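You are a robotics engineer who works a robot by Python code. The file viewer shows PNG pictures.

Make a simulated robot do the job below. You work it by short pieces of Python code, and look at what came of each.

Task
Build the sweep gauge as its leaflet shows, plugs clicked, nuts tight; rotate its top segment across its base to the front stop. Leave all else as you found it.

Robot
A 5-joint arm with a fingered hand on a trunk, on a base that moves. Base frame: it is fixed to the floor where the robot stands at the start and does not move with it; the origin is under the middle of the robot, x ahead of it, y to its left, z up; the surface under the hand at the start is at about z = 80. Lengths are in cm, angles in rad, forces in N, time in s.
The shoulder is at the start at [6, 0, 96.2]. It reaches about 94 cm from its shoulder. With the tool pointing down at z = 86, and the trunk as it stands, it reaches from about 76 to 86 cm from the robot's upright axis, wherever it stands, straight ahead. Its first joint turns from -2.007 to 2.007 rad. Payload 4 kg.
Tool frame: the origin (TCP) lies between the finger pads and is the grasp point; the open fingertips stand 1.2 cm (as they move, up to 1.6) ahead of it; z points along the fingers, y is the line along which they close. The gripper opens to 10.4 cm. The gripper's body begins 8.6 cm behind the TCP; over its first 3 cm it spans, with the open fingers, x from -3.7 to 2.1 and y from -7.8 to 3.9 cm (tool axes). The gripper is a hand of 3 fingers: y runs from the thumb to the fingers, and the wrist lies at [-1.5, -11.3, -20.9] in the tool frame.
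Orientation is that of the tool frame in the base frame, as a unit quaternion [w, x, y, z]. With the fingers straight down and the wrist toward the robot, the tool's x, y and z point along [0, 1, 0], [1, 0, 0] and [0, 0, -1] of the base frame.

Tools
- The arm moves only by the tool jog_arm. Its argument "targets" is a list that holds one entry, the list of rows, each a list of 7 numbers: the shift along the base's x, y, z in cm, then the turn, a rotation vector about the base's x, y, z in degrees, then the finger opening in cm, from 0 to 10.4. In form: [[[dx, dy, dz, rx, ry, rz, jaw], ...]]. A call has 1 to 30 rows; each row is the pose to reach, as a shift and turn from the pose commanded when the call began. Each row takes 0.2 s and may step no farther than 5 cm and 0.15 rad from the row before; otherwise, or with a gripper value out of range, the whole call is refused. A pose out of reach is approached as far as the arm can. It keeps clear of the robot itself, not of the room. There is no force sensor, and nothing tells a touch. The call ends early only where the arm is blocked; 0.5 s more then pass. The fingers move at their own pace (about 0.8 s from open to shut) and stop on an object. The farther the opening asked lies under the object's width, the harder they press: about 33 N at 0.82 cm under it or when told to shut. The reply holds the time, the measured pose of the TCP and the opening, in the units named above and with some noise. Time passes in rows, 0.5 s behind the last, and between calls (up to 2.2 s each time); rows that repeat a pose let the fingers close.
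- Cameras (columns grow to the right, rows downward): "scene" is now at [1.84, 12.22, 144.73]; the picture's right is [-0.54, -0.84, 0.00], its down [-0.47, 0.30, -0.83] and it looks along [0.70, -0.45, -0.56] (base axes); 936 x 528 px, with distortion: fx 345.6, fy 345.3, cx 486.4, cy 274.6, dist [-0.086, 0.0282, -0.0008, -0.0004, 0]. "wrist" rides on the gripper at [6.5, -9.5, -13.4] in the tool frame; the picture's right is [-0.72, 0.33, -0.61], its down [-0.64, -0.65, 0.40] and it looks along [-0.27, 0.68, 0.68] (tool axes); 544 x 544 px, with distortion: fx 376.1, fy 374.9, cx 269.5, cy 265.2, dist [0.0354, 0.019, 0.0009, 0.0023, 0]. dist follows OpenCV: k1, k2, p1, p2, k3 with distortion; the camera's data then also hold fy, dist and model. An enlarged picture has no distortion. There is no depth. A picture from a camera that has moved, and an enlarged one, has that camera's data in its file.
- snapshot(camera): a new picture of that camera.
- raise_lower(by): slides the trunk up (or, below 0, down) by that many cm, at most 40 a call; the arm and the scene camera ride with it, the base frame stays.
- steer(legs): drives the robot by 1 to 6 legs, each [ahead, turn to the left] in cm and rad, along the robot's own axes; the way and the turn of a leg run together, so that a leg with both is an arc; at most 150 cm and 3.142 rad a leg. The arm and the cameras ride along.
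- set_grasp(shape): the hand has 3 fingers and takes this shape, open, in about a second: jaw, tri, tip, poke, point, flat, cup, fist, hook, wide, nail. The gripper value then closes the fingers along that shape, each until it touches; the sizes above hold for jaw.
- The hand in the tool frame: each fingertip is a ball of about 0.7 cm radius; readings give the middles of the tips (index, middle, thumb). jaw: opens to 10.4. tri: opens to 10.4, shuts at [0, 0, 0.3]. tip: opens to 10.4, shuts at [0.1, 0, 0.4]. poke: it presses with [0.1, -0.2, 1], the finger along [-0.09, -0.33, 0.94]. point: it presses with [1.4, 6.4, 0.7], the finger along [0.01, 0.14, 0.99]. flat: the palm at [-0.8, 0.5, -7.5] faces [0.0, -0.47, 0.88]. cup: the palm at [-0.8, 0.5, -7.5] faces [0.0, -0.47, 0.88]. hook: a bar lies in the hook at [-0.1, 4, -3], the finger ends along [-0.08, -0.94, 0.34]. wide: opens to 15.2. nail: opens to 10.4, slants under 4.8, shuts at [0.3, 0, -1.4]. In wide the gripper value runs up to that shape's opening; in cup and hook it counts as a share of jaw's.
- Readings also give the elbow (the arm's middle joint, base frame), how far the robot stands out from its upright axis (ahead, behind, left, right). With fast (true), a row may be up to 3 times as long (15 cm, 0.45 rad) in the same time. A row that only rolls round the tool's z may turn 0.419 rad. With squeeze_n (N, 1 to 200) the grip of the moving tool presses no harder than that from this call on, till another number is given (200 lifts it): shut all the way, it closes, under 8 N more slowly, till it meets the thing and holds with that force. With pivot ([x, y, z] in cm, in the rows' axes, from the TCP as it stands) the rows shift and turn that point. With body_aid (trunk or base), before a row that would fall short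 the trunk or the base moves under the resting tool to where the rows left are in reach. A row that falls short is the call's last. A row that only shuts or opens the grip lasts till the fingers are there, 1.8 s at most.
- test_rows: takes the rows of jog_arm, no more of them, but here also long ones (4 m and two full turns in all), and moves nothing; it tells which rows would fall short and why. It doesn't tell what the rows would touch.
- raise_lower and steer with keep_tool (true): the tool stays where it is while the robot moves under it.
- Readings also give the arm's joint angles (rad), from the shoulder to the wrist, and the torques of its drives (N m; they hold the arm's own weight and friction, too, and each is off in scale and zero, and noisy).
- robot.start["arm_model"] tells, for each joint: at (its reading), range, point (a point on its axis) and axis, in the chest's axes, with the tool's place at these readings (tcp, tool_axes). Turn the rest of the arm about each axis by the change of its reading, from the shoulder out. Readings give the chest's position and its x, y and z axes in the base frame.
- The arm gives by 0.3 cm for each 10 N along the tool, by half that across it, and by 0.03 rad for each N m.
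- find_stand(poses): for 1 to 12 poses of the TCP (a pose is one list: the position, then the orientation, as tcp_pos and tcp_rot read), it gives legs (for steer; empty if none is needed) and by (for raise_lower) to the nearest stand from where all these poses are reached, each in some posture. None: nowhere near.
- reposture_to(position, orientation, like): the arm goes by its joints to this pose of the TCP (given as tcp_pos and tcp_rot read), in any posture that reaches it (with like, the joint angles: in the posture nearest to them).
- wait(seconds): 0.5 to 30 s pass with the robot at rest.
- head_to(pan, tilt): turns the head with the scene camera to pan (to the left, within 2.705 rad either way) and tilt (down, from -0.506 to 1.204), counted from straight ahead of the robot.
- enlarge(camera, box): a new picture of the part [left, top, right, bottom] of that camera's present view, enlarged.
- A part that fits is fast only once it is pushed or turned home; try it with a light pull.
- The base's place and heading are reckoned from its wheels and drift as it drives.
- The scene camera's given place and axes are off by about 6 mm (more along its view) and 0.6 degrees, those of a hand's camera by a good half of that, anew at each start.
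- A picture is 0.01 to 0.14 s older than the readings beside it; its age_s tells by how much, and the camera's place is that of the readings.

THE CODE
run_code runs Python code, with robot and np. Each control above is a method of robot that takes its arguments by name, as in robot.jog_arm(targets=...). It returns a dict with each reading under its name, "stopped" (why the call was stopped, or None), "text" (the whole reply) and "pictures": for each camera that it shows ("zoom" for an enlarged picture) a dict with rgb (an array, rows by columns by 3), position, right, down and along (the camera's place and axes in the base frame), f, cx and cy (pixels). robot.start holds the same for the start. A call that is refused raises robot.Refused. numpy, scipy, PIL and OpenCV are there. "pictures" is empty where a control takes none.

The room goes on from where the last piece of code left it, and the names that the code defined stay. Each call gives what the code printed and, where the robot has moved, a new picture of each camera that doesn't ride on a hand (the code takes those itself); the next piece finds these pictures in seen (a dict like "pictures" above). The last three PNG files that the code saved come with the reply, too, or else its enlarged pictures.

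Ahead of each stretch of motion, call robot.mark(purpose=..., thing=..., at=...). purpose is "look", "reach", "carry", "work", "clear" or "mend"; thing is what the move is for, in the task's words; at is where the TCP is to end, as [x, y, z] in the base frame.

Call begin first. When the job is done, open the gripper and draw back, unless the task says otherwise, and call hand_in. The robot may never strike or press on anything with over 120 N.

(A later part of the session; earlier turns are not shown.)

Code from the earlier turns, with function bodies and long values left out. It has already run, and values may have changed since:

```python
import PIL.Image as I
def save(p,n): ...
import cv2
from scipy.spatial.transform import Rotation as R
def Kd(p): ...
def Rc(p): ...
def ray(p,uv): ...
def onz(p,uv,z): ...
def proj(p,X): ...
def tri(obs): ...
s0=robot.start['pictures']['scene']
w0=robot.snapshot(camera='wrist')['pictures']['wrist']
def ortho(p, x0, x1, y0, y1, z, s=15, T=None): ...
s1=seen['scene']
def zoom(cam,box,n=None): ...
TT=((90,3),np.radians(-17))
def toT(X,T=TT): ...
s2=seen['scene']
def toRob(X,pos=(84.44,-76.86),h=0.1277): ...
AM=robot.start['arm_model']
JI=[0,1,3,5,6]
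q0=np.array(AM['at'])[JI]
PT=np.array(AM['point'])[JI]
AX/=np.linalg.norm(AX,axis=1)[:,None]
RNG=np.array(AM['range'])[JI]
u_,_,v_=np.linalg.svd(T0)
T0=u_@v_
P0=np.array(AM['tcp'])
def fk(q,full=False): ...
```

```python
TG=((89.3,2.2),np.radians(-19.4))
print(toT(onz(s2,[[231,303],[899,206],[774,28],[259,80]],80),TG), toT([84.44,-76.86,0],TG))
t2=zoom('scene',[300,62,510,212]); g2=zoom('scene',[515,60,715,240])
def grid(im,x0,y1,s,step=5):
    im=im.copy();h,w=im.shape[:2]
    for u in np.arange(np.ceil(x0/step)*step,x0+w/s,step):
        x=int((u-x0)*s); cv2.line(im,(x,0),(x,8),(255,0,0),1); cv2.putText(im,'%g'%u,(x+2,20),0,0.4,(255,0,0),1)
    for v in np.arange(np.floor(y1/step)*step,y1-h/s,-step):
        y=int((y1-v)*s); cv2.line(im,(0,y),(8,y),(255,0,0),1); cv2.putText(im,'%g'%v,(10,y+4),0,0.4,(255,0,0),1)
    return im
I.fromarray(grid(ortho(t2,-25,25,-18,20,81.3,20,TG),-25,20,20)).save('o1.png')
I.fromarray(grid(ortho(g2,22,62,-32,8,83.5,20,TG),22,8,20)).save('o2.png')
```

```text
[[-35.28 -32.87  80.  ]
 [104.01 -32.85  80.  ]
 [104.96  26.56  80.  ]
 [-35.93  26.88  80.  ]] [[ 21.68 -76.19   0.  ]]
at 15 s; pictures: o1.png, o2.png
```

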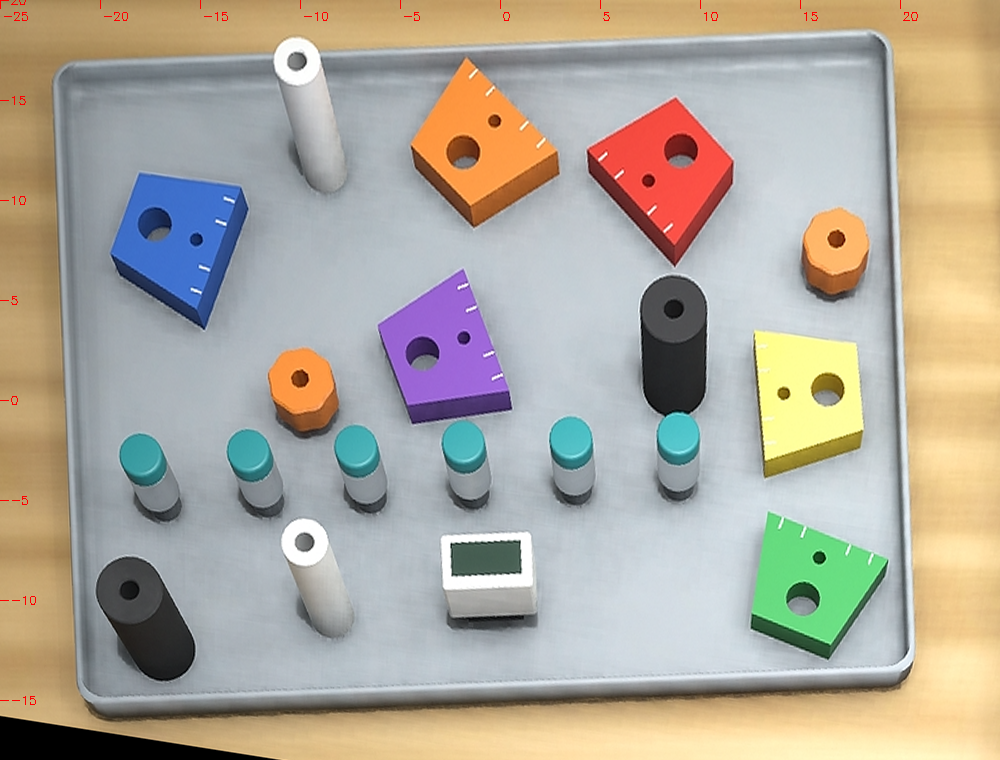

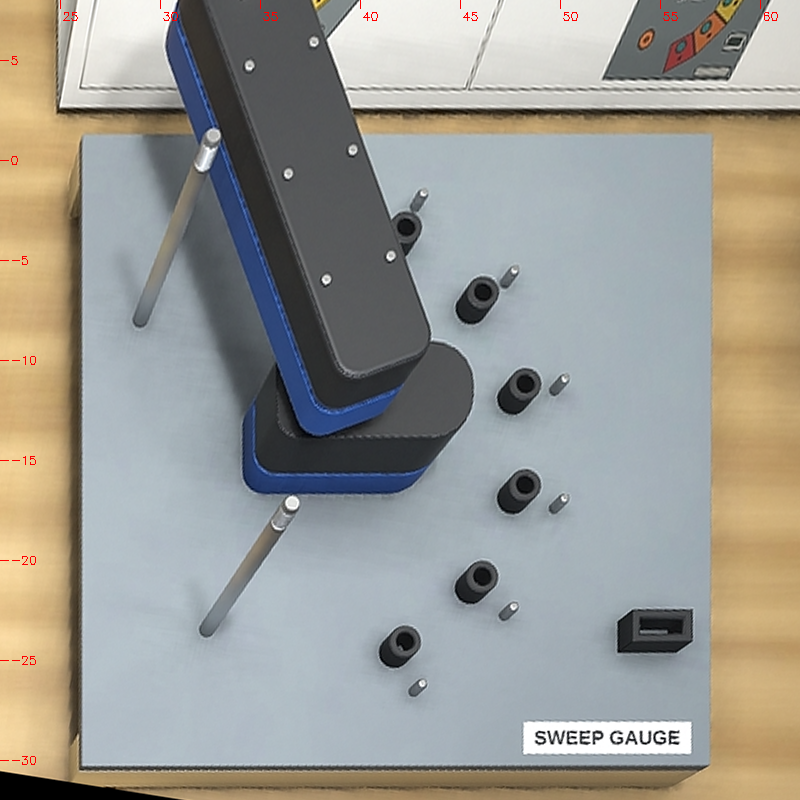

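```python
from scipy.optimize import brentq, least_squares
WR=np.array([-1.51,-11.34,-20.92]); RA=T0.T@AX[4]
def Mof(c,th,beta=0):
    # c: azimuth of tool y (deg); th>0 leans the hand to its +x (camera) side; beta>0 fingers lower than thumb
    c,th,b=np.radians([c,th,beta]); h=np.array([np.cos(c),np.sin(c),0]); n=np.array([-np.sin(c),np.cos(c),0]); dn=np.array([0,0,-1.])
    y=np.cos(b)*h+np.sin(b)*dn; z0=-np.sin(b)*h+np.cos(b)*dn
    z=np.cos(th)*z0-np.sin(th)*n; x=np.cross(y,z); return np.array([x,y,z]).T
def solveM(sh,pt,c,beta=0,off=(0,0,0)):
    # orientation with closing azimuth c so that tool point off is at pt and the roll axis lies in the arm's plane
    def f(th):
        M=Mof(c,th,beta); w=np.array(pt)+M@(WR-np.array(off))-sh; a=M@RA
        return (w[0]*a[1]-w[1]*a[0])/np.hypot(w[0],w[1])
    th=brentq(f,-75,75); M=Mof(c,th,beta); return np.array(pt)-M@np.array(off),M,th
L1=np.linalg.norm(PT[2]-PT[1]);L2=np.linalg.norm(PT[3]-PT[2])
def ikc(p,M):
    # p,M in chest axes
    w=p+M@WR-PT[1]; az=np.arctan2(w[1],w[0]); r=np.hypot(w[0],w[1]); D=np.hypot(r,w[2])
    if D>L1+L2: return None,D
    e=np.arccos((D*D-L1*L1-L2*L2)/(2*L1*L2)); up=np.arctan2(w[2],r)+np.arctan2(L2*np.sin(e),L1+L2*np.cos(e)); fo=up-e
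    a=M@RA; pa=np.arctan2(a[2],a[0]*np.cos(az)+a[1]*np.sin(az))
    if pa>np.pi/2: pa-=2*np.pi
    el=lambda v:np.arctan2(v[2],np.hypot(v[0],v[1]))
    u0,f0,a0=el(PT[2]-PT[1]),el(PT[3]-PT[2]),el(AX[4])
    q=np.array([-az,q0[1]+u0-up,q0[2]+e-(u0-f0),q0[3]+(fo-pa)-(f0-a0),0])
    _,M1=fk(q); rv=R.from_matrix(M1.T@M).as_rotvec(); q[4]=rv@RA
    return q,D
def chk(base,head,zc,pt,c,beta=0):
    hr=np.radians(head); C=R.from_euler('z',hr).as_matrix(); o=np.array([base[0],base[1],zc]); sh=o+C@[6,0,0]
    try: p,M,th=solveM(sh,pt,c,beta,(0,0,0.6))
    except ValueError: return 'no tilt'
    q,D=ikc(C.T@(p-o),C.T@M)
    if q is None: return 'far %.1f th %.0f'%(D,th)
    ok=np.all((q>RNG[:,0])&(q<RNG[:,1]))
    return 'th %4.0f D %.0f q %s %s'%(th,D,q.round(2),'' if ok else 'LIMIT')
cases=[('pick yellow',(15.4,0.4,81),96),('place yellow F',(49.1,-16.4,83),257.5),('pick red',(8.2,11.7,81),127),('place red F',(42.7,-24.8,83),207.5),
('pick orange',(-1.1,13.1,81),130),('place orange',(46.8,-21.3,83),52.5),('pick green',(15.5,-9,81),80),('place green',(49.1,-11,83),24.5),
('pick blue',(-16.4,8.5,81),149),('place blue F',(46.8,-6.1,83),207.5),('place blue',(46.8,-6.1,83),37.5),('pick purple',(-3,2.7,81),110),('place purple',(42.7,-2.6,83),62.5),
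('spacer',(-8.9,11.5,84),111),('nut front',(32.3,-23.7,92),66),('nut front',(32.3,-23.7,92),106),('nut front',(32.3,-23.7,92),26),('nut rear',(29,-8.2,92),76)]
for zc in (105,118):
    print(zc)
    for n,pt,c in cases: print('  ',n,chk((20,-63.5),97,zc,pt,c))
```

```text
105
   pick yellow th    3 D 47 q [ 0.08  0.65  1.89 -0.04 -0.07] 
   place yellow F th   20 D 64 q [0.76 1.05 1.07 1.75 2.6 ] 
   pick red th   23 D 57 q [-0.05  0.89  1.45  0.06 -0.61] 
   place red F th  -28 D 56 q [ 0.65  0.87  1.5   1.57 -2.41] 
   pick orange th   19 D 61 q [-0.17  0.99  1.23  0.2  -0.52] 
   place orange th    1 D 34 q [ 0.8   0.38  2.33 -0.21 -0.03] 
   pick green th   -9 D 37 q [ 0.09  0.49  2.25 -0.26  0.25] 
   place green th  -25 D 40 q [ 0.76  0.55  2.13 -0.3   0.66] 
   pick blue th   25 D 61 q [-0.39  1.02  1.2   0.15 -0.67] 
   place blue F far 76.0 th -36
   place blue th  -17 D 45 q [ 0.67  0.61  1.96 -0.12  0.47] 
   pick purple th    1 D 53 q [-0.21  0.78  1.63  0.08 -0.02] 
   place purple th   -2 D 48 q [0.55 0.64 1.83 0.02 0.06] 
   spacer th   -0 D 63 q [-0.25  1.01  1.09  0.4   0.  ] 
   nut front th   -0 D 26 q [ 0.53 -0.11  2.59  0.02  0.01] LIMIT
   nut front th   31 D 22 q [ 0.44 -0.13  2.71 -0.25 -0.79] LIMIT
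   nut front th  -34 D 19 q [ 0.6  -0.11  2.8  -0.39  0.85] LIMIT
   nut rear th   -1 D 40 q [0.35 0.25 2.14 0.1  0.02] 
118
   pick yellow th    3 D 49 q [ 0.08  0.97  1.79 -0.27 -0.07] 
   place yellow F th   20 D 65 q [0.76 1.31 0.95 1.61 2.6 ] 
   pick red th   23 D 59 q [-0.05  1.17  1.33 -0.1  -0.61] 
   place red F th  -28 D 58 q [ 0.65  1.16  1.38  1.4  -2.41] 
   pick orange th   19 D 63 q [-0.17  1.27  1.1   0.06 -0.52] 
   place orange th    1 D 37 q [ 0.8   0.78  2.25 -0.54 -0.03] 
   pick green th   -9 D 40 q [ 0.09  0.88  2.14 -0.54  0.25] 
   place green th  -25 D 43 q [ 0.76  0.91  2.02 -0.55  0.66] 
   pick blue th   25 D 64 q [-0.39  1.3   1.06  0.02 -0.67] 
   place blue F far 78.0 th -36
   place blue th  -17 D 47 q [ 0.67  0.93  1.87 -0.36  0.47] 
   pick purple th    1 D 55 q [-0.21  1.07  1.54 -0.11 -0.02] 
   place purple th   -2 D 50 q [ 0.55  0.94  1.75 -0.2   0.06] 
   spacer th   -0 D 64 q [-0.25  1.25  1.    0.24  0.  ] 
   nut front th   -0 D 25 q [ 0.53  0.38  2.62 -0.5   0.01] LIMIT
   nut front th   31 D 22 q [ 0.44  0.46  2.7  -0.84 -0.79] LIMIT
   nut front th  -34 D 21 q [ 0.6   0.57  2.75 -1.03  0.85] LIMIT
   nut rear th   -1 D 39 q [ 0.35  0.57  2.17 -0.24  0.02]
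at 15 s; pictures: none, as the robot has not moved
```

```python
# shelf corner from the two head views (rough)
x,e=tri([(s0,[218,133]),(s1,[80,74])]); print('shelf corner',toT(x,TG),e)
x,e=tri([(s0,[240,130]),(s1,[175,84])]); print('lamp end',toT(x,TG),e)
x,e=tri([(s0,[279,195]),(s1,[503,188])]); print('leaflet top left',toT(x,TG),e)
x,e=tri([(s0,[305,159]),(s1,[661,179])]); print('leaflet top right',toT(x,TG),e)
```

```text
shelf corner [[-35.15   2.85 136.39]] [np.float64(0.012630051684150838), np.float64(0.012630051684150387)]
lamp end [[-25.38   4.   134.94]] [np.float64(0.03500805460790869), np.float64(0.03500805460794081)]
leaflet top left [[ 25.46  19.3  107.22]] [np.float64(0.03483396419604856), np.float64(0.03483396419607015)]
leaflet top right [[ 66.94  19.52 107.08]] [np.float64(0.13144443220282034), np.float64(0.13144443220285373)]
at 15 s; pictures: none, as the robot has not moved
```

```python
def fromT(X,T=TG):
    (ox,oy),a=T; X=np.array(X,float).reshape(-1,3).copy(); u,v=X[:,0].copy(),X[:,1].copy()
    X[:,0]=ox+u*np.cos(a)-v*np.sin(a); X[:,1]=oy+u*np.sin(a)+v*np.cos(a); return X
robot.mark(purpose='reach',thing='yellow scale plate',at=fromT([1,0,108])[0].tolist())
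r=robot.steer(legs=[[0,1.367],[13.0,0]]); print(r['text'])
r=robot.raise_lower(by=19,keep_tool=True); print(r['text'])
r=robot.head_to(pan=-0.35,tilt=0.95); print(r['text'])
```

```text
t: 19.5
tcp_pos: [89.04, 2.08, 107.93]
tcp_rot: [0.004, 0.034, 0.999, -0.001]
grip_width: 10.36
shape: jaw
fingertips: [[0.68, 5.85, 0.3], [-1.04, 5.91, 0.43], [-0.04, -5.9, 0.2]]
joint angles: [0.016, 0.283, 0.0, 1.36, 0.0, 0.853, -0.012]
joint torques: [-0.37, -20.94, 0.03, -5.51, -0.03, -0.6, -0.01]
elbow: [86.65, -44.95, 128.0]
trunk travel left (down, up): [-47.5, 51.5]
robot x, y, heading: [85.24, -64.15, 1.509]
stands out: [73.7, 28.6, 32.6, 32.6]
chest position: [85.35, -63.75, 96.27]
chest axes: [[0.0631, 0.998, -0.0006], [-0.998, 0.0631, -0.0001], [-0.0001, 0.0006, 1.0]]
head pan, tilt: [0.948, 1.201]
t: 22.8
tcp_pos: [88.87, 2.14, 107.81]
tcp_rot: [0.004, 0.034, 0.999, 0.0]
grip_width: 10.36
shape: jaw
fingertips: [[0.68, 5.85, 0.3], [-1.04, 5.91, 0.43], [-0.04, -5.9, 0.2]]
joint angles: [0.016, 0.405, 0.0, 1.735, 0.0, 0.356, -0.012]
joint torques: [-0.27, -23.24, -0.16, -4.89, -0.03, -0.57, 0.03]
elbow: [86.83, -41.43, 144.96]
trunk travel left (down, up): [-66.5, 32.5]
robot x, y, heading: [85.24, -64.17, 1.509]
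stands out: [73.6, 28.6, 32.6, 32.6]
chest position: [85.4, -63.89, 115.09]
chest axes: [[0.0629, 0.998, 0.0], [-0.998, 0.0629, 0.0], [0.0, 0.0, 1.0]]
head pan, tilt: [0.949, 1.201]
t: 24.7
tcp_pos: [88.8, 2.06, 108.05]
tcp_rot: [0.004, 0.034, 0.999, 0.0]
grip_width: 10.36
shape: jaw
fingertips: [[0.68, 5.85, 0.3], [-1.04, 5.91, 0.43], [-0.04, -5.9, 0.2]]
joint angles: [0.016, 0.405, 0.0, 1.735, 0.0, 0.358, -0.012]
joint torques: [-0.47, -22.64, -0.24, -4.76, -0.01, -0.64, 0.02]
elbow: [86.83, -41.43, 144.96]
trunk travel left (down, up): [-66.5, 32.5]
robot x, y, heading: [85.24, -64.17, 1.509]
stands out: [73.6, 28.6, 32.6, 32.6]
chest position: [85.4, -63.89, 115.08]
chest axes: [[0.0629, 0.998, 0.0], [-0.998, 0.0629, -0.0001], [-0.0001, 0.0, 1.0]]
head pan, tilt: [-0.351, 0.949]
at 25 s; pictures: scene
```

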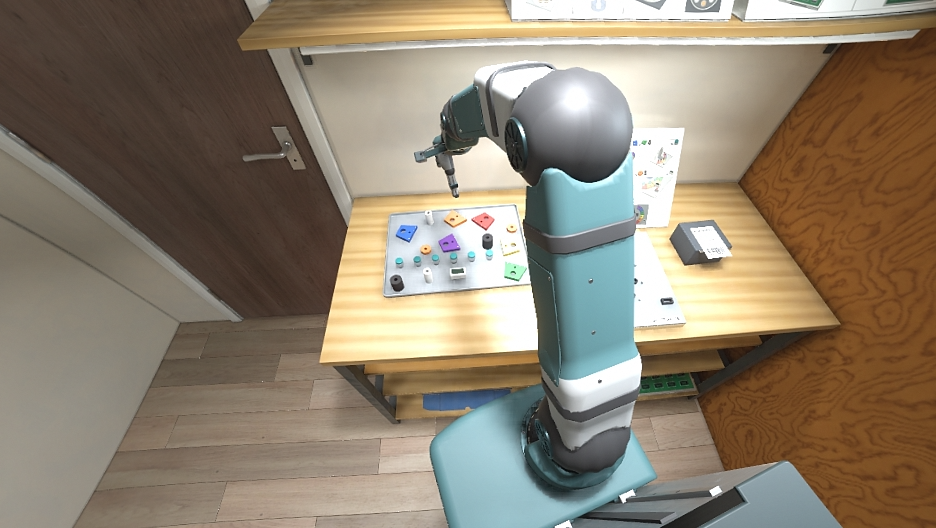

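```python
r=robot.set_grasp(shape='tip'); print(r['text'])
rs=[robot.snapshot(camera='wrist') for i in range(6)]
print(rs[0].keys())
for r in rs: print(r.get('tcp_pos'),r.get('tcp_rot'),r['pictures']['wrist']['position'].tolist(),r['pictures']['wrist']['along'].tolist(),r.get('joint angles'))
w1=rs[-1]['pictures']['wrist']; save(w1,'w.png')
t3=zoom('scene',[380,200,540,300],'z1.png')
h3=zoom('scene',[400,100,520,210],'z2.png')
```

```text
t: 25.6
tcp_pos: [88.8, 2.06, 108.06]
tcp_rot: [0.004, 0.034, 0.999, 0.0]
grip_width: 10.29
shape: tip
fingertips: [[0.06, 5.7, 0.28], [-0.89, -0.43, -4.49], [-0.04, -5.9, 0.2]]
joint angles: [0.016, 0.405, 0.0, 1.735, 0.0, 0.358, -0.012]
joint torques: [-0.47, -22.45, 0.1, -4.84, -0.02, -0.58, 0.0]
elbow: [86.83, -41.43, 144.96]
trunk travel left (down, up): [-66.5, 32.5]
robot x, y, heading: [85.24, -64.17, 1.509]
stands out: [72.7, 28.6, 32.6, 32.6]
chest position: [85.4, -63.89, 115.08]
chest axes: [[0.0629, 0.998, 0.0], [-0.998, 0.0629, -0.0001], [-0.0001, 0.0, 1.0]]
head pan, tilt: [-0.351, 0.949]
dict_keys(['stopped', 'text', 'taken', 'pictures'])
None None [81.52, -7.03, 121.24] [0.3193, 0.6627, -0.6774] None
None None [81.52, -7.03, 121.24] [0.3193, 0.6627, -0.6774] None
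None None [81.52, -7.03, 121.24] [0.3193, 0.6627, -0.6774] None
None None [81.52, -7.03, 121.24] [0.3193, 0.6627, -0.6774] None
None None [81.52, -7.03, 121.24] [0.3193, 0.6627, -0.6774] None
None None [81.52, -7.03, 121.24] [0.3193, 0.6627, -0.6774] None
at 26 s; pictures: scene, w.png, z1.png, z2.png
```

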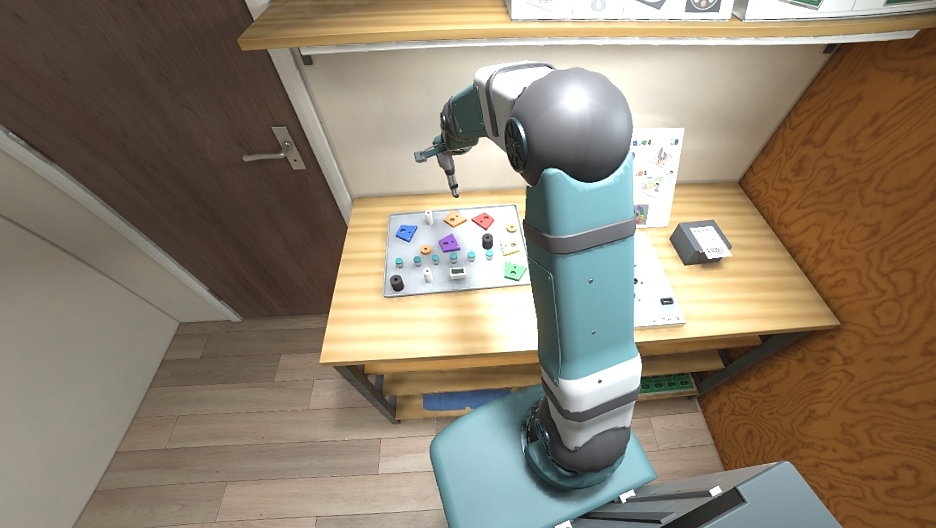

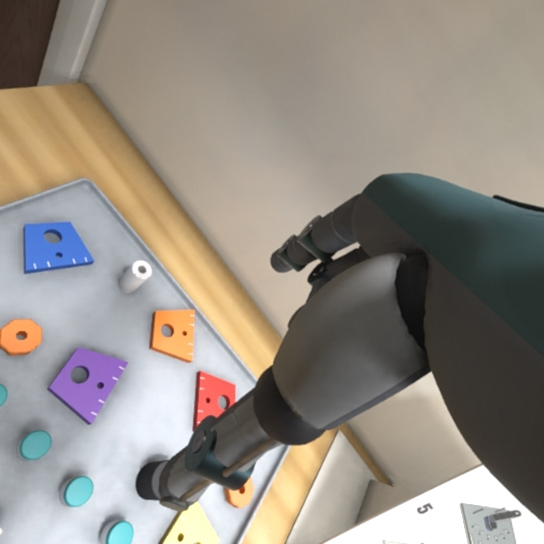

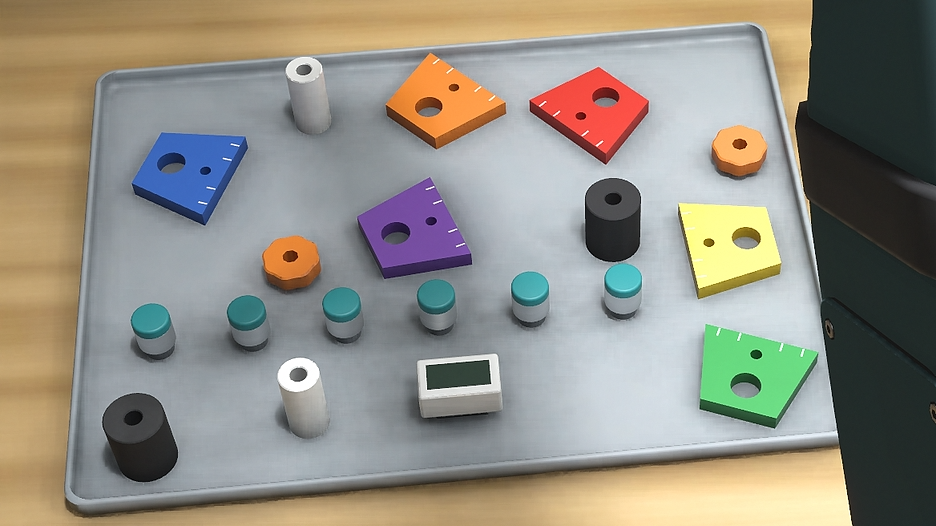

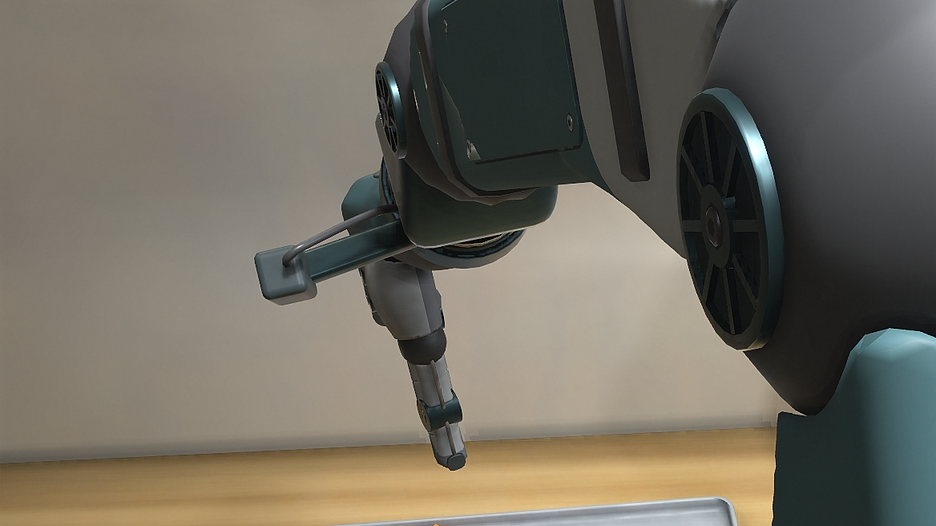

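```python
from scipy.ndimage import map_coordinates, gaussian_filter1d
RW=R.from_quat
def quatM(q): return R.from_quat([q[1],q[2],q[3],q[0]]).as_matrix()
# plate model: origin big-hole centre on top face, +x to the small hole
PL=dict(xi=-1.62,xo=3.28,wi=2.12,wo=3.2,rb=0.85,xs=2.2,rs=0.34,T=0.9)
def poly_pts(C,n=14,m=0.08):
    P=[];N=[]
    for i in range(len(C)):
        a,b=np.array(C[i],float),np.array(C[(i+1)%len(C)],float); t=(b-a)/np.linalg.norm(b-a); nn=np.array([t[1],-t[0],0])
        for s in np.linspace(m,1-m,n): P.append(a+(b-a)*s); N.append(nn)
    return np.array(P),np.array(N)
def circ(c,r,n=24,sg=1):
    a=np.linspace(0,2*np.pi,n,endpoint=False); d=np.c_[np.cos(a),np.sin(a),0*a]; return np.array(c)+r*d,sg*d
def plate_model(d=None):
    d=d or PL
    A=[poly_pts([(d['xi'],-d['wi'],0),(d['xo'],-d['wo'],0),(d['xo'],d['wo'],0),(d['xi'],d['wi'],0)]),circ((0,0,0),d['rb'],24,-1),circ((d['xs'],0,0),d['rs'],12,-1)]
    return np.vstack([a[0] for a in A]),np.vstack([a[1] for a in A])
def find_edges(p,X,N,w=6,col=None,tol=45,ming=4,sig=1.0):
    # X world points, N outward normals (in the face's plane). returns uv of edges, image normals, ok
    img=np.asarray(p['rgb']).astype('f4'); H,W=img.shape[:2]
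    uv=proj(p,X); up=np.cross(N[0],N[len(N)//3]) if False else None
    return uv
def edge_search(p,X,N,Tn,w=6,col=None,tol=45,ming=3,sig=1.0,ins=3.0):
    img=np.asarray(p['rgb']).astype('f4'); H,W=img.shape[:2]
    uv=proj(p,X); t=proj(p,X+0.01*Tn)-uv; t/=np.linalg.norm(t,axis=1)[:,None]; n=np.c_[t[:,1],-t[:,0]]
    n*=np.sign(np.sum(n*(proj(p,X+0.01*N)-uv),1))[:,None]
    s=np.arange(-w-ins-2,w+ins+2.01,0.25); prof=0
    for k in(-1.5,0,1.5):
        Q=uv[:,None,:]+s[None,:,None]*n[:,None,:]+k*t[:,None,:]
        prof=prof+np.stack([map_coordinates(img[...,c],[Q[...,1],Q[...,0]],order=1,mode='nearest') for c in range(3)],-1)/3
    g=np.linalg.norm(gaussian_filter1d(prof,sig*4,axis=1,order=1),axis=2)*4
    out=uv.copy(); ok=np.zeros(len(uv),bool); k3=int(ins*4)
    for i in range(len(uv)):
        if not(3<uv[i,0]<W-4 and 3<uv[i,1]<H-4): continue
        gi=g[i]; js=[j for j in range(k3+4,len(s)-k3-4) if gi[j]>=gi[j-1] and gi[j]>gi[j+1] and gi[j]>ming]
        if col is not None: js=[j for j in js if np.linalg.norm(prof[i,j-k3]-col)<tol]
        if not js: continue
        j=max(js,key=lambda j:gi[j]*np.exp(-0.5*(s[j]/(0.8*w))**2))
        dd=0.5*(gi[j-1]-gi[j+1])/(gi[j-1]-2*gi[j]+gi[j+1]); out[i]=uv[i]+(s[j]+dd*0.25)*n[i]; ok[i]=True
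    return out,n,ok
def colat(p,X):
    uv=proj(p,X); img=np.asarray(p['rgb']).astype('f4')
    c=np.stack([map_coordinates(img[...,k],[uv[:,1],uv[:,0]],order=1,mode='nearest') for k in range(3)],-1); return c
def overlay(p,Xs,marks=None,scale=1):
    im=np.asarray(p['rgb']).astype('uint8').copy()
    if scale!=1: im=cv2.resize(im,None,fx=scale,fy=scale,interpolation=cv2.INTER_CUBIC)
    for X in Xs:
        for u in proj(p,X):
            if np.all(np.abs(u)<5000): cv2.circle(im,tuple(int(v) for v in np.round(((u+0.5)*scale-0.5)*16)),16,(255,0,255),-1,cv2.LINE_AA,4)
    if marks is not None:
        for u in marks: cv2.circle(im,tuple(int(v) for v in np.round(((u+0.5)*scale-0.5)*16)),12,(0,255,0),-1,cv2.LINE_AA,4)
    return im
def boxof(cam_pic,X,pad=8):
    uv=proj(cam_pic,X); a=uv.min(0)-pad; b=uv.max(0)+pad; H,W=cam_pic['rgb'].shape[:2]
    return [max(0,a[0]),max(0,a[1]),min(W,b[0]),min(H,b[1])]
t3pts={'blue':([171,161],[205,170]),'orange':([428,105],[454,87]),'red':([606,96],[581,116]),'purple':([396,233],[431,221]),'yellow':([747,237],[709,242]),'green':([745,385],[756,354])}
PP={}
for k,(a,b) in t3pts.items():
    A,B=onz(t3,[a,b],81.2); PP[k]=np.array([*A,np.arctan2(B[1]-A[1],B[0]-A[0])]); print(k,PP[k],toT(A,TG))
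def pose4(v): return np.array(v[:3]),R.from_euler('z',v[3]).as_matrix()
def tf(pose,X): return np.array(X)@pose[1].T+pose[0]
wz1=zoom('wrist',[10,200,250,440]); wz1b=zoom('wrist',[10,210,150,300]); wz1c=zoom('wrist',[40,300,200,430])
Xm,Nm=plate_model()
I.fromarray(overlay(wz1,[tf(pose4(v),Xm) for v in PP.values()],scale=1.5)).save('o1.png')
I.fromarray(overlay(t3,[tf(pose4(v),Xm) for v in PP.values()])).save('o2.png')
```

```text
blue [76.5  16.42 81.2  -0.74] [[-16.79   9.16  81.2 ]]
orange [92.23 14.61 81.2   0.38] [[-1.36 12.68 81.2 ]]
red [102.55  10.93  81.2   -2.71] [[ 9.6  12.63 81.2 ]]
purple [86.93  5.66 81.2   0.02] [[-3.39  2.48 81.2 ]]
yellow [105.46  -2.8   81.2    2.9 ] [[16.9   0.65 81.2 ]]
green [100.67 -12.26  81.2    0.84] [[15.53 -9.86 81.2 ]]
at 26 s; pictures: o1.png, o2.png
```

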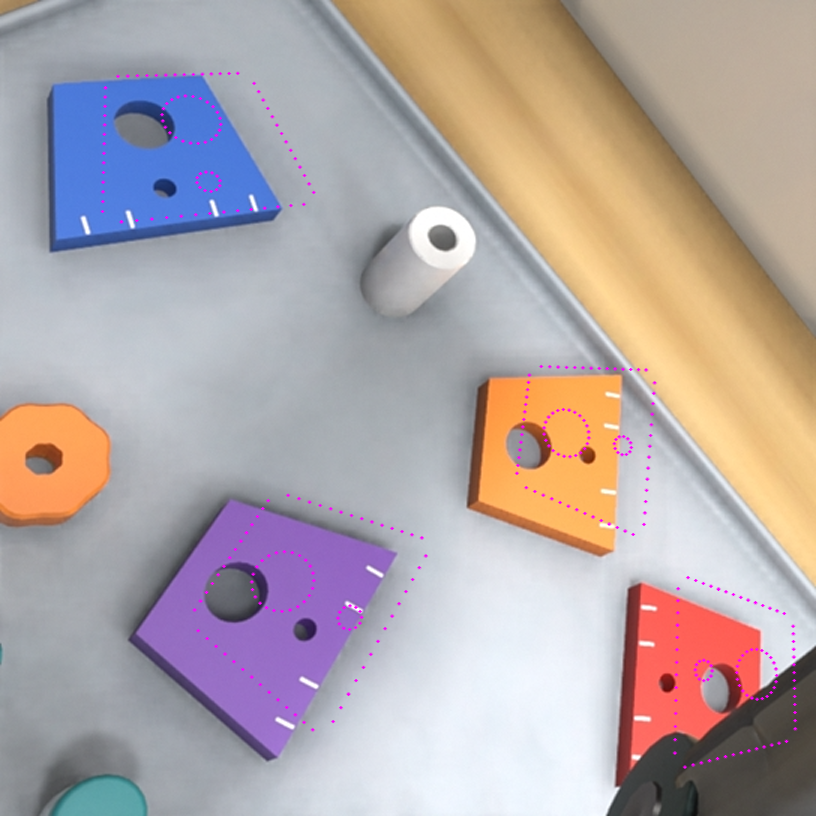

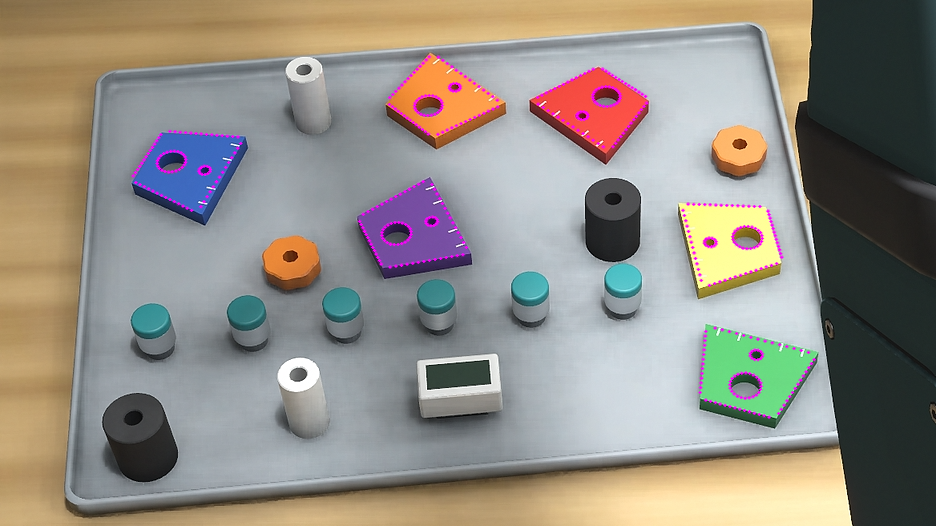

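```python
Rz=lambda a:R.from_euler('z',a).as_matrix()
ST={}
def setbase(r):
    ST['o']=np.array(r['chest position'],float); ax=np.array(r['chest axes']); ST['h']=np.arctan2(ax[0][1],ax[0][0]); ST['sh']=ST['o']+Rz(ST['h'])@[6,-0.01,0]
last=r_tip=robot.start
def Mloc(g,ps):
    # g: roll axis elevation in arm plane (rad, -0.925 = tool straight down), ps: roll
    M=Mof(0,0); a0=np.arctan2((M@RA)[2],(M@RA)[0])
    return R.from_euler('y',a0-g).as_matrix()@M@R.from_rotvec(RA*ps).as_matrix()
def pose_from(p,g,ps):
    Ml=Mloc(g,ps); l=(Ml@(-WR))[1]; d=np.array(p)[:2]-ST['sh'][:2]
    az=np.arctan2(d[1],d[0])-np.arcsin(l/np.linalg.norm(d)); return Rz(az)@Ml
def gp_of(p,M):
    w=p+M@WR-ST['sh']; az=np.arctan2(w[1],w[0]); Ml=Rz(-az)@M; a=Ml@RA; g=np.arctan2(a[2],a[0])
    if g>np.pi/2: g-=2*np.pi
    ps=R.from_matrix(Mloc(g,0).T@Ml).as_rotvec()@RA; return g,ps
def WP(pt,c,beta=0,off=(0,0,0),jaw=None):
    p,M,th=solveM(ST['sh'],pt,c,beta,off); g,ps=gp_of(p,M); return np.array([*p,g,ps,np.nan if jaw is None else jaw])
def azof(pt): d=np.array(pt)[:2]-ST['sh'][:2]; return np.degrees(np.arctan2(d[1],d[0]))
def curW():
    g,ps=gp_of(ST['p'],ST['M']); return np.array([*ST['p'],g,ps,ST['jaw']])
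def up(w,dz,jaw=None):
    w=w.copy(); w[2]+=dz
    if jaw is not None: w[5]=jaw
    return w
def plan(ws,v=4.2,wv=0.135,vend=None,vstart=None,blend=0.45,acc=0.4):
    W=[curW()]+[np.array(w,float) for w in ws]
    for i in range(1,len(W)):
        if np.isnan(W[i][5]): W[i][5]=W[i-1][5]
    D=[W[0]]
    for i in range(1,len(W)):
        if i<len(W)-1 and blend>0:
            a=W[i]+(W[i-1]-W[i])*blend; b=W[i]+(W[i+1]-W[i])*blend
            s=D[-1]; D+=[s+(a-s)*t for t in np.linspace(0,1,25)[1:]]
            D+=[(1-t)**2*a+2*t*(1-t)*W[i]+t*t*b for t in np.linspace(0,1,40)[1:]]
        else:
            s=D[-1]; D+=[s+(W[i]-s)*t for t in np.linspace(0,1,40 if len(W)<8 else 10)[1:]]
    D=np.array(D); Ms=R.from_matrix([pose_from(d[:3],d[3],d[4]) for d in D])
    dp=np.linalg.norm(np.diff(D[:,:3],axis=0),axis=1); dr=(Ms[:-1].inv()*Ms[1:]).magnitude(); dj=np.abs(np.diff(D[:,5]))
    c=np.maximum(np.maximum(dp/v,dr/wv),dj/2.5)+1e-9; S=np.r_[0,np.cumsum(c)]; Sm=0.5*(S[1:]+S[:-1])
    v0=0.25 if vstart is None else vstart/v; v1=0.2 if vend is None else vend/v
    a1=acc if vend is None else min(acc,0.12); a0=acc if vstart is None else min(acc,0.2)
    sp=np.minimum(1,np.minimum(np.sqrt(v0**2+2*a0*Sm),np.sqrt(v1**2+2*a1*(S[-1]-Sm))))
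    Tt=np.r_[0,np.cumsum(c/sp)]; n=max(1,int(np.ceil(Tt[-1]-0.05)))
    ts=np.linspace(0,Tt[-1],n+1)[1:]
    return np.stack([np.interp(ts,Tt,D[:,k]) for k in range(6)],1)
def rows_of(Ws):
    rows=[]
    for w in Ws:
        M=pose_from(w[:3],w[3],w[4]); rows.append([*(w[:3]-ST['p']),*np.degrees(R.from_matrix(M@ST['M'].T).as_rotvec()),float(np.clip(w[5],0,10.4))])
    return [[float(x) for x in r] for r in rows]
def report(r):
    global last
    last=r; p=np.array(r['tcp_pos']); M=quatM(r['tcp_rot'])
    print('t',r['t'],'tcp',p,'err',p-ST['p'],'rot err deg',np.degrees(R.from_matrix(M@ST['M'].T).as_rotvec()),'grip',r['grip_width'],'tips',r['fingertips'],'tq',r['joint torques'],'stopped',r['stopped'])
    ex=[l for l in r['text'].split('\n') if not any(l.startswith(k) for k in ('t:','tcp_','grip_w','shape','fingertips:','joint ','elbow','trunk travel','robot x','stands out','chest','head pan'))]
    if ex: print('   !!',ex)
    return bool(ex) or r['stopped']
def run(Ws,hold=0,**kw):
    Ws=list(Ws)+[Ws[-1]]*hold
    k=int(np.ceil(len(Ws)/30)); n=int(np.ceil(len(Ws)/k))
    for i in range(0,len(Ws),n):
        part=Ws[i:i+n]; r=robot.jog_arm(targets=[rows_of(part)],**kw); w=part[-1]
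        ST['p']=w[:3].copy(); ST['M']=pose_from(w[:3],w[3],w[4]); ST['jaw']=w[5]
        if report(r): print('HALT'); return r
    return r
def test(Ws):
    Ws=list(Ws); idx=np.unique(np.linspace(0,len(Ws)-1,min(30,len(Ws))).round().astype(int))
    t=robot.test_rows(targets=[rows_of([Ws[i] for i in idx])])['text']; print(len(Ws),'rows:',t); return t
ST.update(o=np.array([85.4,-63.89,115.08]),h=np.arctan2(0.998,0.0629)); ST['sh']=ST['o']+Rz(ST['h'])@[6,-0.01,0]
ST['p']=np.array([88.8,2.06,108.05]); ST['M']=quatM([0.004,0.034,0.999,0.0]); ST['jaw']=10.4
print(robot.test_rows(targets=[[[0,0,0,0,0,0,10.4]]])['text'])
print(ST['p']+np.array([[0.06,5.7,0.28],[-0.04,-5.9,0.2]])@ST['M'].T)
w=curW(); print(w, np.degrees(R.from_matrix(pose_from(w[:3],w[3],w[4])@ST['M'].T).as_rotvec()))
# tool pose from the wrist picture
CR=np.array([[-0.72,0.33,-0.61],[-0.64,-0.65,0.40],[-0.27,0.68,0.68]]).T
for p,pos,q in((w0,[66.03,0.68,108.04],[0.002,0.709,0.705,-0.003]),(w1,[88.8,2.06,108.06],[0.004,0.034,0.999,0.0])):
    M=quatM(q); print(M.T@(p['position']-np.array(pos))); print((M.T@Rc(p)).T.round(4).tolist())
yc=np.array([104.2,-4.0,90])
pl=plan([WP(yc,76,jaw=6.6)]); test(pl); print(pl[-1])
```

```text
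every row is in reach
fingertips at the last pose, as now bent (base frame): [[89.2, 7.8, 107.7], [89.8, 1.6, 112.5], [88.6, -3.8, 107.8]]
[[ 89.13   7.75 107.77]
 [ 88.44  -3.83 107.85]]
[ 88.8    2.06 108.05  -0.92  -0.01  10.4 ] [0.01 0.14 0.04]
[  6.37  -9.68 -13.38]
[[-0.7184, 0.3266, -0.6142], [-0.6419, -0.6514, 0.4044], [-0.2681, 0.6848, 0.6776]]
[  6.54  -9.56 -13.24]
[[-0.7201, 0.3267, -0.6121], [-0.64, -0.6536, 0.4041], [-0.2681, 0.6827, 0.6797]]
8 rows: every row is in reach
fingertips at the last pose, as now bent (base frame): [[105.7, 1.6, 89.7], [104.8, -4.5, 94.5], [102.9, -9.7, 89.8]]
[104.2   -4.    90.    -0.92  -0.13   6.6 ]
at 26 s; pictures: scene
```

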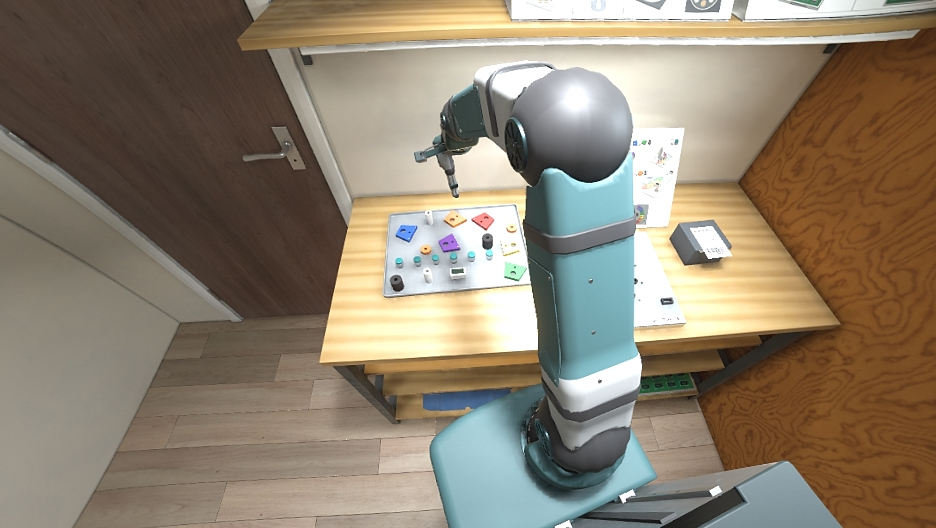

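```python
robot.mark(purpose='reach',thing='yellow scale plate',at=[104.2,-4.0,82])
r=run(pl)
def wsnap(n=None):
    p=robot.snapshot(camera='wrist')['pictures']['wrist']
    if n: save(p,n)
    return p
w2=wsnap('w.png'); M=quatM(r['tcp_rot']); print(M.T@(w2['position']-np.array(r['tcp_pos'])),ST['M'].T@(w2['position']-ST['p']))
I.fromarray(overlay(w2,[tf(pose4(v),Xm) for v in PP.values()],scale=1.5)).save('o1.png')
```

```text
t 27.7 tcp [104.31  -4.3   90.2 ] err [ 0.11 -0.3   0.2 ] rot err deg [ 0.07 -0.15 -0.02] grip 6.65 tips [[0.01, 3.98, 0.34], [-0.92, -0.42, -4.77], [0.0, -4.09, 0.32]] tq [0.02, -25.1, -0.1, -3.2, -0.05, -0.55, -0.02] stopped None
   !! ["joints allow a turn about the tool's z of: [0.0, 0.0]"]
HALT
[  6.69  -9.59 -13.3 ] [  6.53  -9.87 -13.45]
at 28 s; pictures: scene, w.png, o1.png
```

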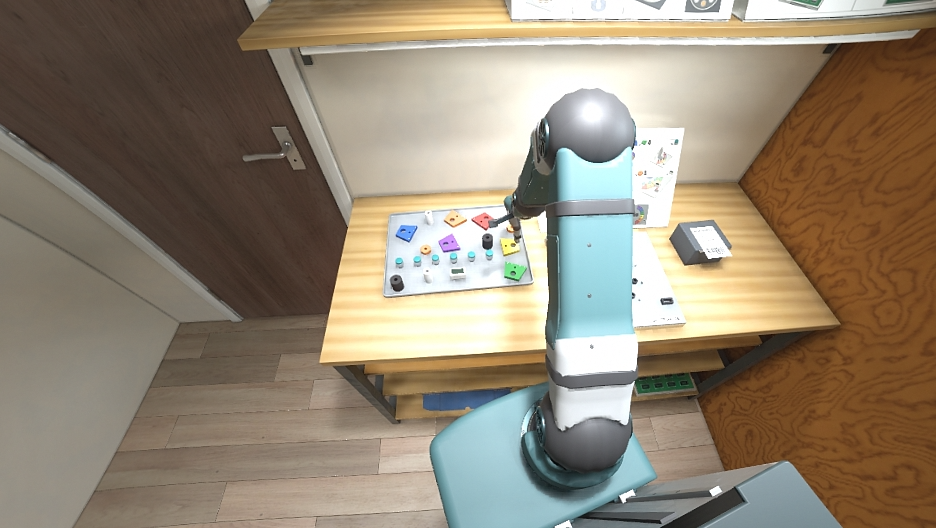

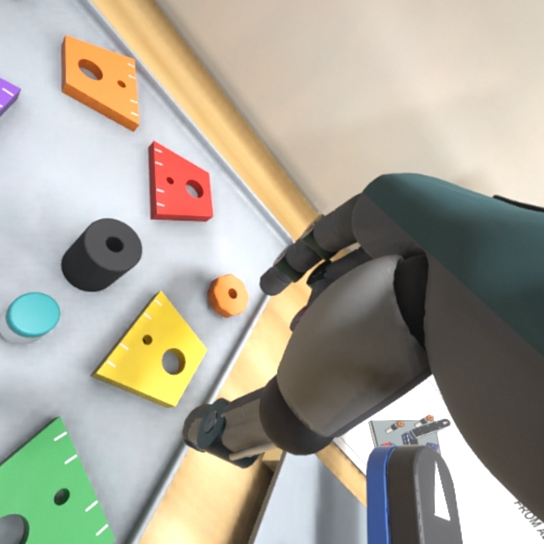

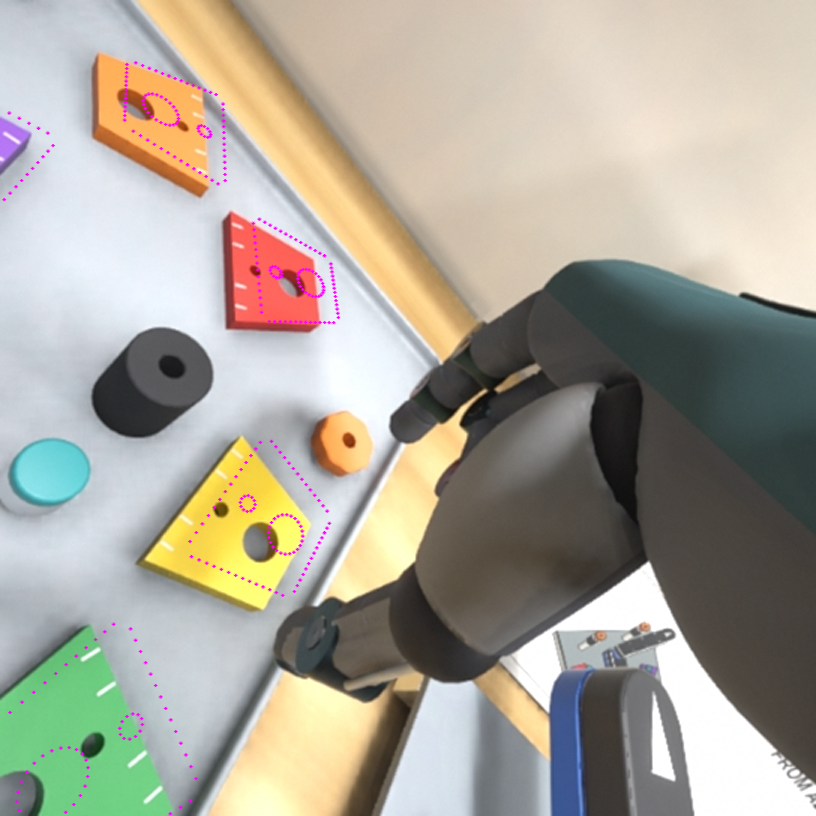

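```python
def report(r):
    global last
    last=r; p=np.array(r['tcp_pos']); M=quatM(r['tcp_rot'])
    print('t',r['t'],'tcp',p,'err',p-ST['p'],'rot err deg',np.degrees(R.from_matrix(M@ST['M'].T).as_rotvec()),'grip',r['grip_width'],'tips',r['fingertips'],'tq',r['joint torques'],'stopped',r['stopped'])
    ex=[l for l in r['text'].split('\n') if not any(l.startswith(k) for k in ('t:','tcp_','grip_w','shape','fingertips:','joint ','joints allow','elbow','trunk travel','robot x','stands out','chest','head pan'))]
    if ex: print('   !!',ex)
    return bool(ex) or r['stopped']
def fix(p,d):
    # d: rotation vector (deg) and shift (cm) in the camera's own axes
    q=dict(p); C=Rc(p); C2=C@R.from_rotvec(np.radians(d[:3])).as_matrix()
    q['position']=np.array(p['position'])+C@np.array(d[3:6]); q['right'],q['down'],q['along']=C2.T; return q
CAL={'wrist':np.zeros(6),'scene':np.zeros(6)}
for k,(a,b,pic) in dict(yellow=([174,361],[147,339],w2),red=([194,190],[170,181],w2),orange=([91,70],[121,84],w2),blue=([96,82],[110,125.3],wz1),purple=([157.3,394.7],[203.3,419.3],wz1)).items():
    A,B=onz(pic,[a,b],81.2); print(k,A,np.linalg.norm(A-B),np.arctan2(B[1]-A[1],B[0]-A[0]),PP[k])
print(tri([(w2,[91,70]),(wz1,[352,296.7])]),tri([(w2,[170,181]),(wz1,[444.7,455.3])]),tri([(w2,[147,339]),(w1,[181,537])]))
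w2y=zoom('wrist',[80,275,225,420],'z1.png'); w2r=zoom('wrist',[45,25,245,225]); w2g=zoom('wrist',[0,404,140,544])
w2f=zoom('wrist',[170,230,400,480],'z2.png')
h4=zoom('scene',[470,180,560,270],'z3.png')
```

```text
yellow [104.48  -3.55  81.2 ] 2.231474698594109 2.8754684582007943 [105.46  -2.8   81.2    2.9 ]
red [101.6    9.88  81.2 ] 2.118210353271848 -2.7967984210117924 [102.55  10.93  81.2   -2.71]
orange [91.4  13.72 81.2 ] 2.1410787472551607 0.4222958234800296 [92.23 14.61 81.2   0.38]
blue [75.62 15.36 81.2 ] 2.2560134664372096 -0.6927789424274827 [76.5  16.42 81.2  -0.74]
purple [86.02  4.77 81.2 ] 2.1966345907437224 0.022042096071696295 [86.93  5.66 81.2   0.02]
(array([91.34, 13.42, 81.36]), [np.float64(0.11626410343925507), np.float64(0.11626410343923918)]) (array([99.5 ,  8.95, 81.36]), [np.float64(0.08413510953712734), np.float64(0.08413510953710766)]) (array([102.15,  -3.14,  81.56]), [np.float64(0.05046995698330148), np.float64(0.050469956983323794)])
at 28 s; pictures: z1.png, z2.png, z3.png
```

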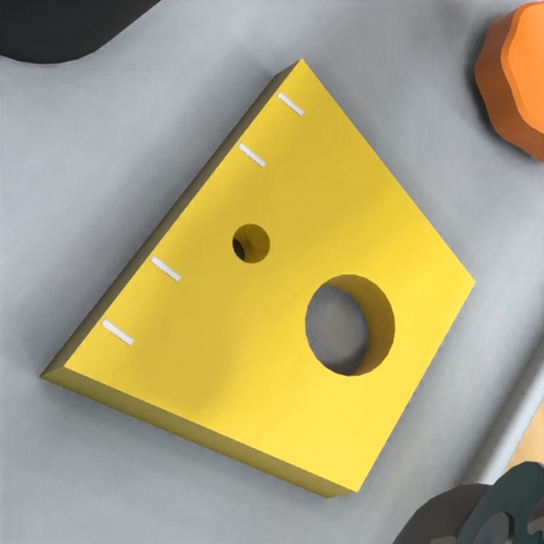

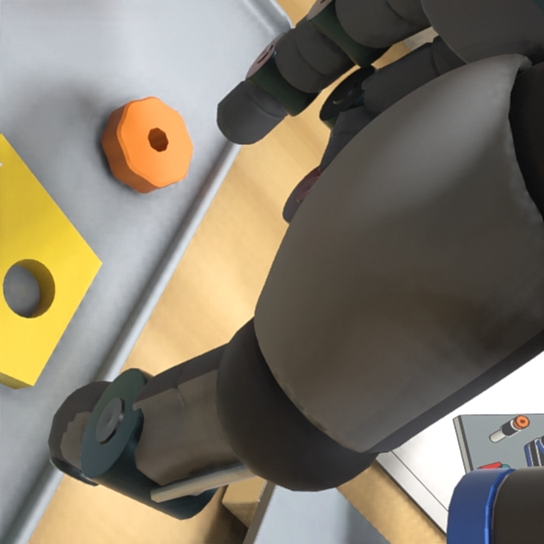

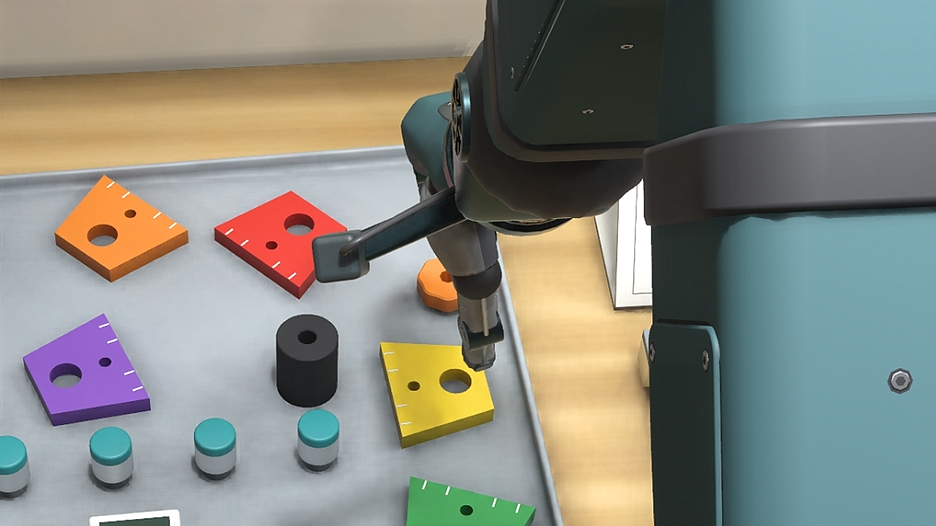

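```python
def tang(N): return np.c_[-N[:,1],N[:,0],0*N[:,0]]
PK=['xi','xo','wi','wo','rb','xs','rs']
def plate_col(p,pose):
    X=np.array([[1.3,1.2,0],[1.3,-1.2,0],[0,1.6,0],[0,-1.6,0],[2.2,1.3,0],[2.2,-1.3,0],[1.4,0,0],[-1.2,0,0],[-1.1,1.3,0],[-1.1,-1.3,0]]); c=colat(p,tf(pose,X))
    uv=proj(p,tf(pose,X)); H,W=p['rgb'].shape[:2]; m=(uv[:,0]>0)&(uv[:,0]<W)&(uv[:,1]>0)&(uv[:,1]<H)
    sat=c.max(1)-c.min(1); m&=sat>50
    return np.median(c[m],0) if m.any() else None
def obs_plate(p,pose,w=5,d=None,tol=38):
    X,N=plate_model(d); col=plate_col(p,pose)
    if col is None: return None
    uv,n,ok=edge_search(p,tf(pose,X),N@pose[1].T,tang(N)@pose[1].T,w=w,col=col,tol=tol)
    return np.where(ok)[0],uv[ok],n[ok]
def fit_plate(p,v,z=None,ws=(14,7,4)):
    v=np.array(v,float); X,N=plate_model()
    for w in ws:
        o=obs_plate(p,pose4(v),w)
        f=lambda x:np.sum((proj(p,tf(pose4([x[0],x[1],v[2],x[2]]),X[o[0]]))-o[1])*o[2],1)
        s=least_squares(f,v[[0,1,3]],loss='soft_l1',f_scale=0.7); v[[0,1,3]]=s.x
    return v,len(o[0]),np.median(np.abs(s.fun))
init={'yellow':[104.48,-3.55,81.2,2.875],'red':[101.6,9.88,81.2,-2.76],'orange':[91.4,13.72,81.2,0.42],'blue':[75.62,15.36,81.2,-0.69],'purple':[86.02,4.77,81.2,0.02],'green':[99.75,-13.1,81.2,0.84]}
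VW=[dict(cam='wrist',items=[(wz1,'blue'),(wz1,'purple'),(wz1,'orange'),(wz1,'red')]),
    dict(cam='wrist',items=[(w2y,'yellow'),(w2r,'red'),(w2r,'orange'),(w2g,'green')]),
    dict(cam='scene',items=[(t3,k) for k in PP])]
OB=[]
for i,vw in enumerate(VW):
    for p,k in vw['items']:
        v,n,e=fit_plate(p,init[k] if vw['cam']=='wrist' else PP[k]); print(i,k,v.round(3),n,round(e,2))
        OB.append((i,p,k,obs_plate(p,pose4(v),4)))
names=list(init)
def unpack(x):
    d=dict(zip(PK,x[:7])); P={k:np.array([x[8+3*i],x[9+3*i],x[7],x[10+3*i]]) for i,k in enumerate(names)}
    return d,P,x[26:32],x[32:38],x[38:].reshape(-1,6)
def res(x):
    d,P,cw,cs,dv=unpack(x); X,_=plate_model(d); out=[]
    for i,p,k,o in OB:
        q=fix(p,(cw if VW[i]['cam']=='wrist' else cs)+dv[i]); out.append(np.sum((proj(q,tf(pose4(P[k]),X[o[0]]))-o[1])*o[2],1)/0.7)
    out+= [cw/[.25,.25,.25,.25,.25,.25],cs/[.45,.45,.45,.45,.45,.7],(dv/[.06,.06,.06,.06,.06,.06]).ravel()]
    return np.concatenate(out)
x0=np.r_[[PL[k] for k in PK],81.2,np.array([np.array(init[k])[[0,1,3]] for k in names]).ravel(),np.zeros(12+6*len(VW))]
s=least_squares(res,x0,loss='soft_l1',f_scale=1.5); d,P,cw,cs,dv=unpack(s.x)
print({k:round(v,3) for k,v in d.items()}); print(P); print(cw,cs,dv, np.median(np.abs(s.fun)))
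sd=np.sqrt(np.diag(np.linalg.inv(s.jac.T@s.jac))); print(sd[:11],sd[26:32])
```

```text
0 blue [75.65 15.32 81.2  -0.7 ] 91 0.23
0 purple [86.03  4.78 81.2   0.01] 92 0.26
0 orange [91.3  13.44 81.2   0.43] 90 0.41
0 red [101.42   9.8   81.2   -2.75] 64 0.44
1 yellow [104.47  -3.57  81.2    2.88] 64 0.43
1 red [101.58  10.03  81.2   -2.74] 92 0.53
1 orange [91.38 13.73 81.2   0.43] 92 0.6
1 green [ 99.81 -12.93  81.2    0.85] 29 0.16
2 blue [76.47 16.28 81.2  -0.7 ] 92 0.37
2 orange [92.22 14.5  81.2   0.43] 85 0.35
2 red [102.47  10.88  81.2   -2.74] 90 0.34
2 purple [86.91  5.71 81.2   0.01] 90 0.37
2 yellow [105.36  -2.81  81.2    2.88] 92 0.43
2 green [100.7  -12.26  81.2    0.85] 92 0.35
{'xi': np.float64(-1.598), 'xo': np.float64(3.386), 'wi': np.float64(2.12), 'wo': np.float64(3.227), 'rb': np.float64(0.834), 'xs': np.float64(2.184), 'rs': np.float64(0.318)}
{'yellow': array([104.67,  -3.6 ,  81.34,   2.88]), 'red': array([101.76,   9.94,  81.34,  -2.74]), 'orange': array([91.56, 13.51, 81.34,  0.43]), 'blue': array([75.96, 15.32, 81.34, -0.7 ]), 'purple': array([86.32,  4.85, 81.34,  0.02]), 'green': array([100.04, -12.93,  81.34,   0.85])}
[ 0.06  0.22 -0.29  0.08  0.07  0.03] [-0.34 -0.04 -0.02 -0.2   0.03  0.06] [[ 0.    0.02  0.    0.   -0.01  0.01]
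 [ 0.   -0.   -0.02  0.    0.01 -0.01]
 [-0.01 -0.   -0.   -0.    0.    0.  ]] 0.11793595679281718
[0.01 0.01 0.01 0.01 0.   0.01 0.   0.28 0.24 0.25 0.  ] [0.14 0.11 0.14 0.23 0.23 0.23]
at 28 s; pictures: none, as the robot has not moved
```

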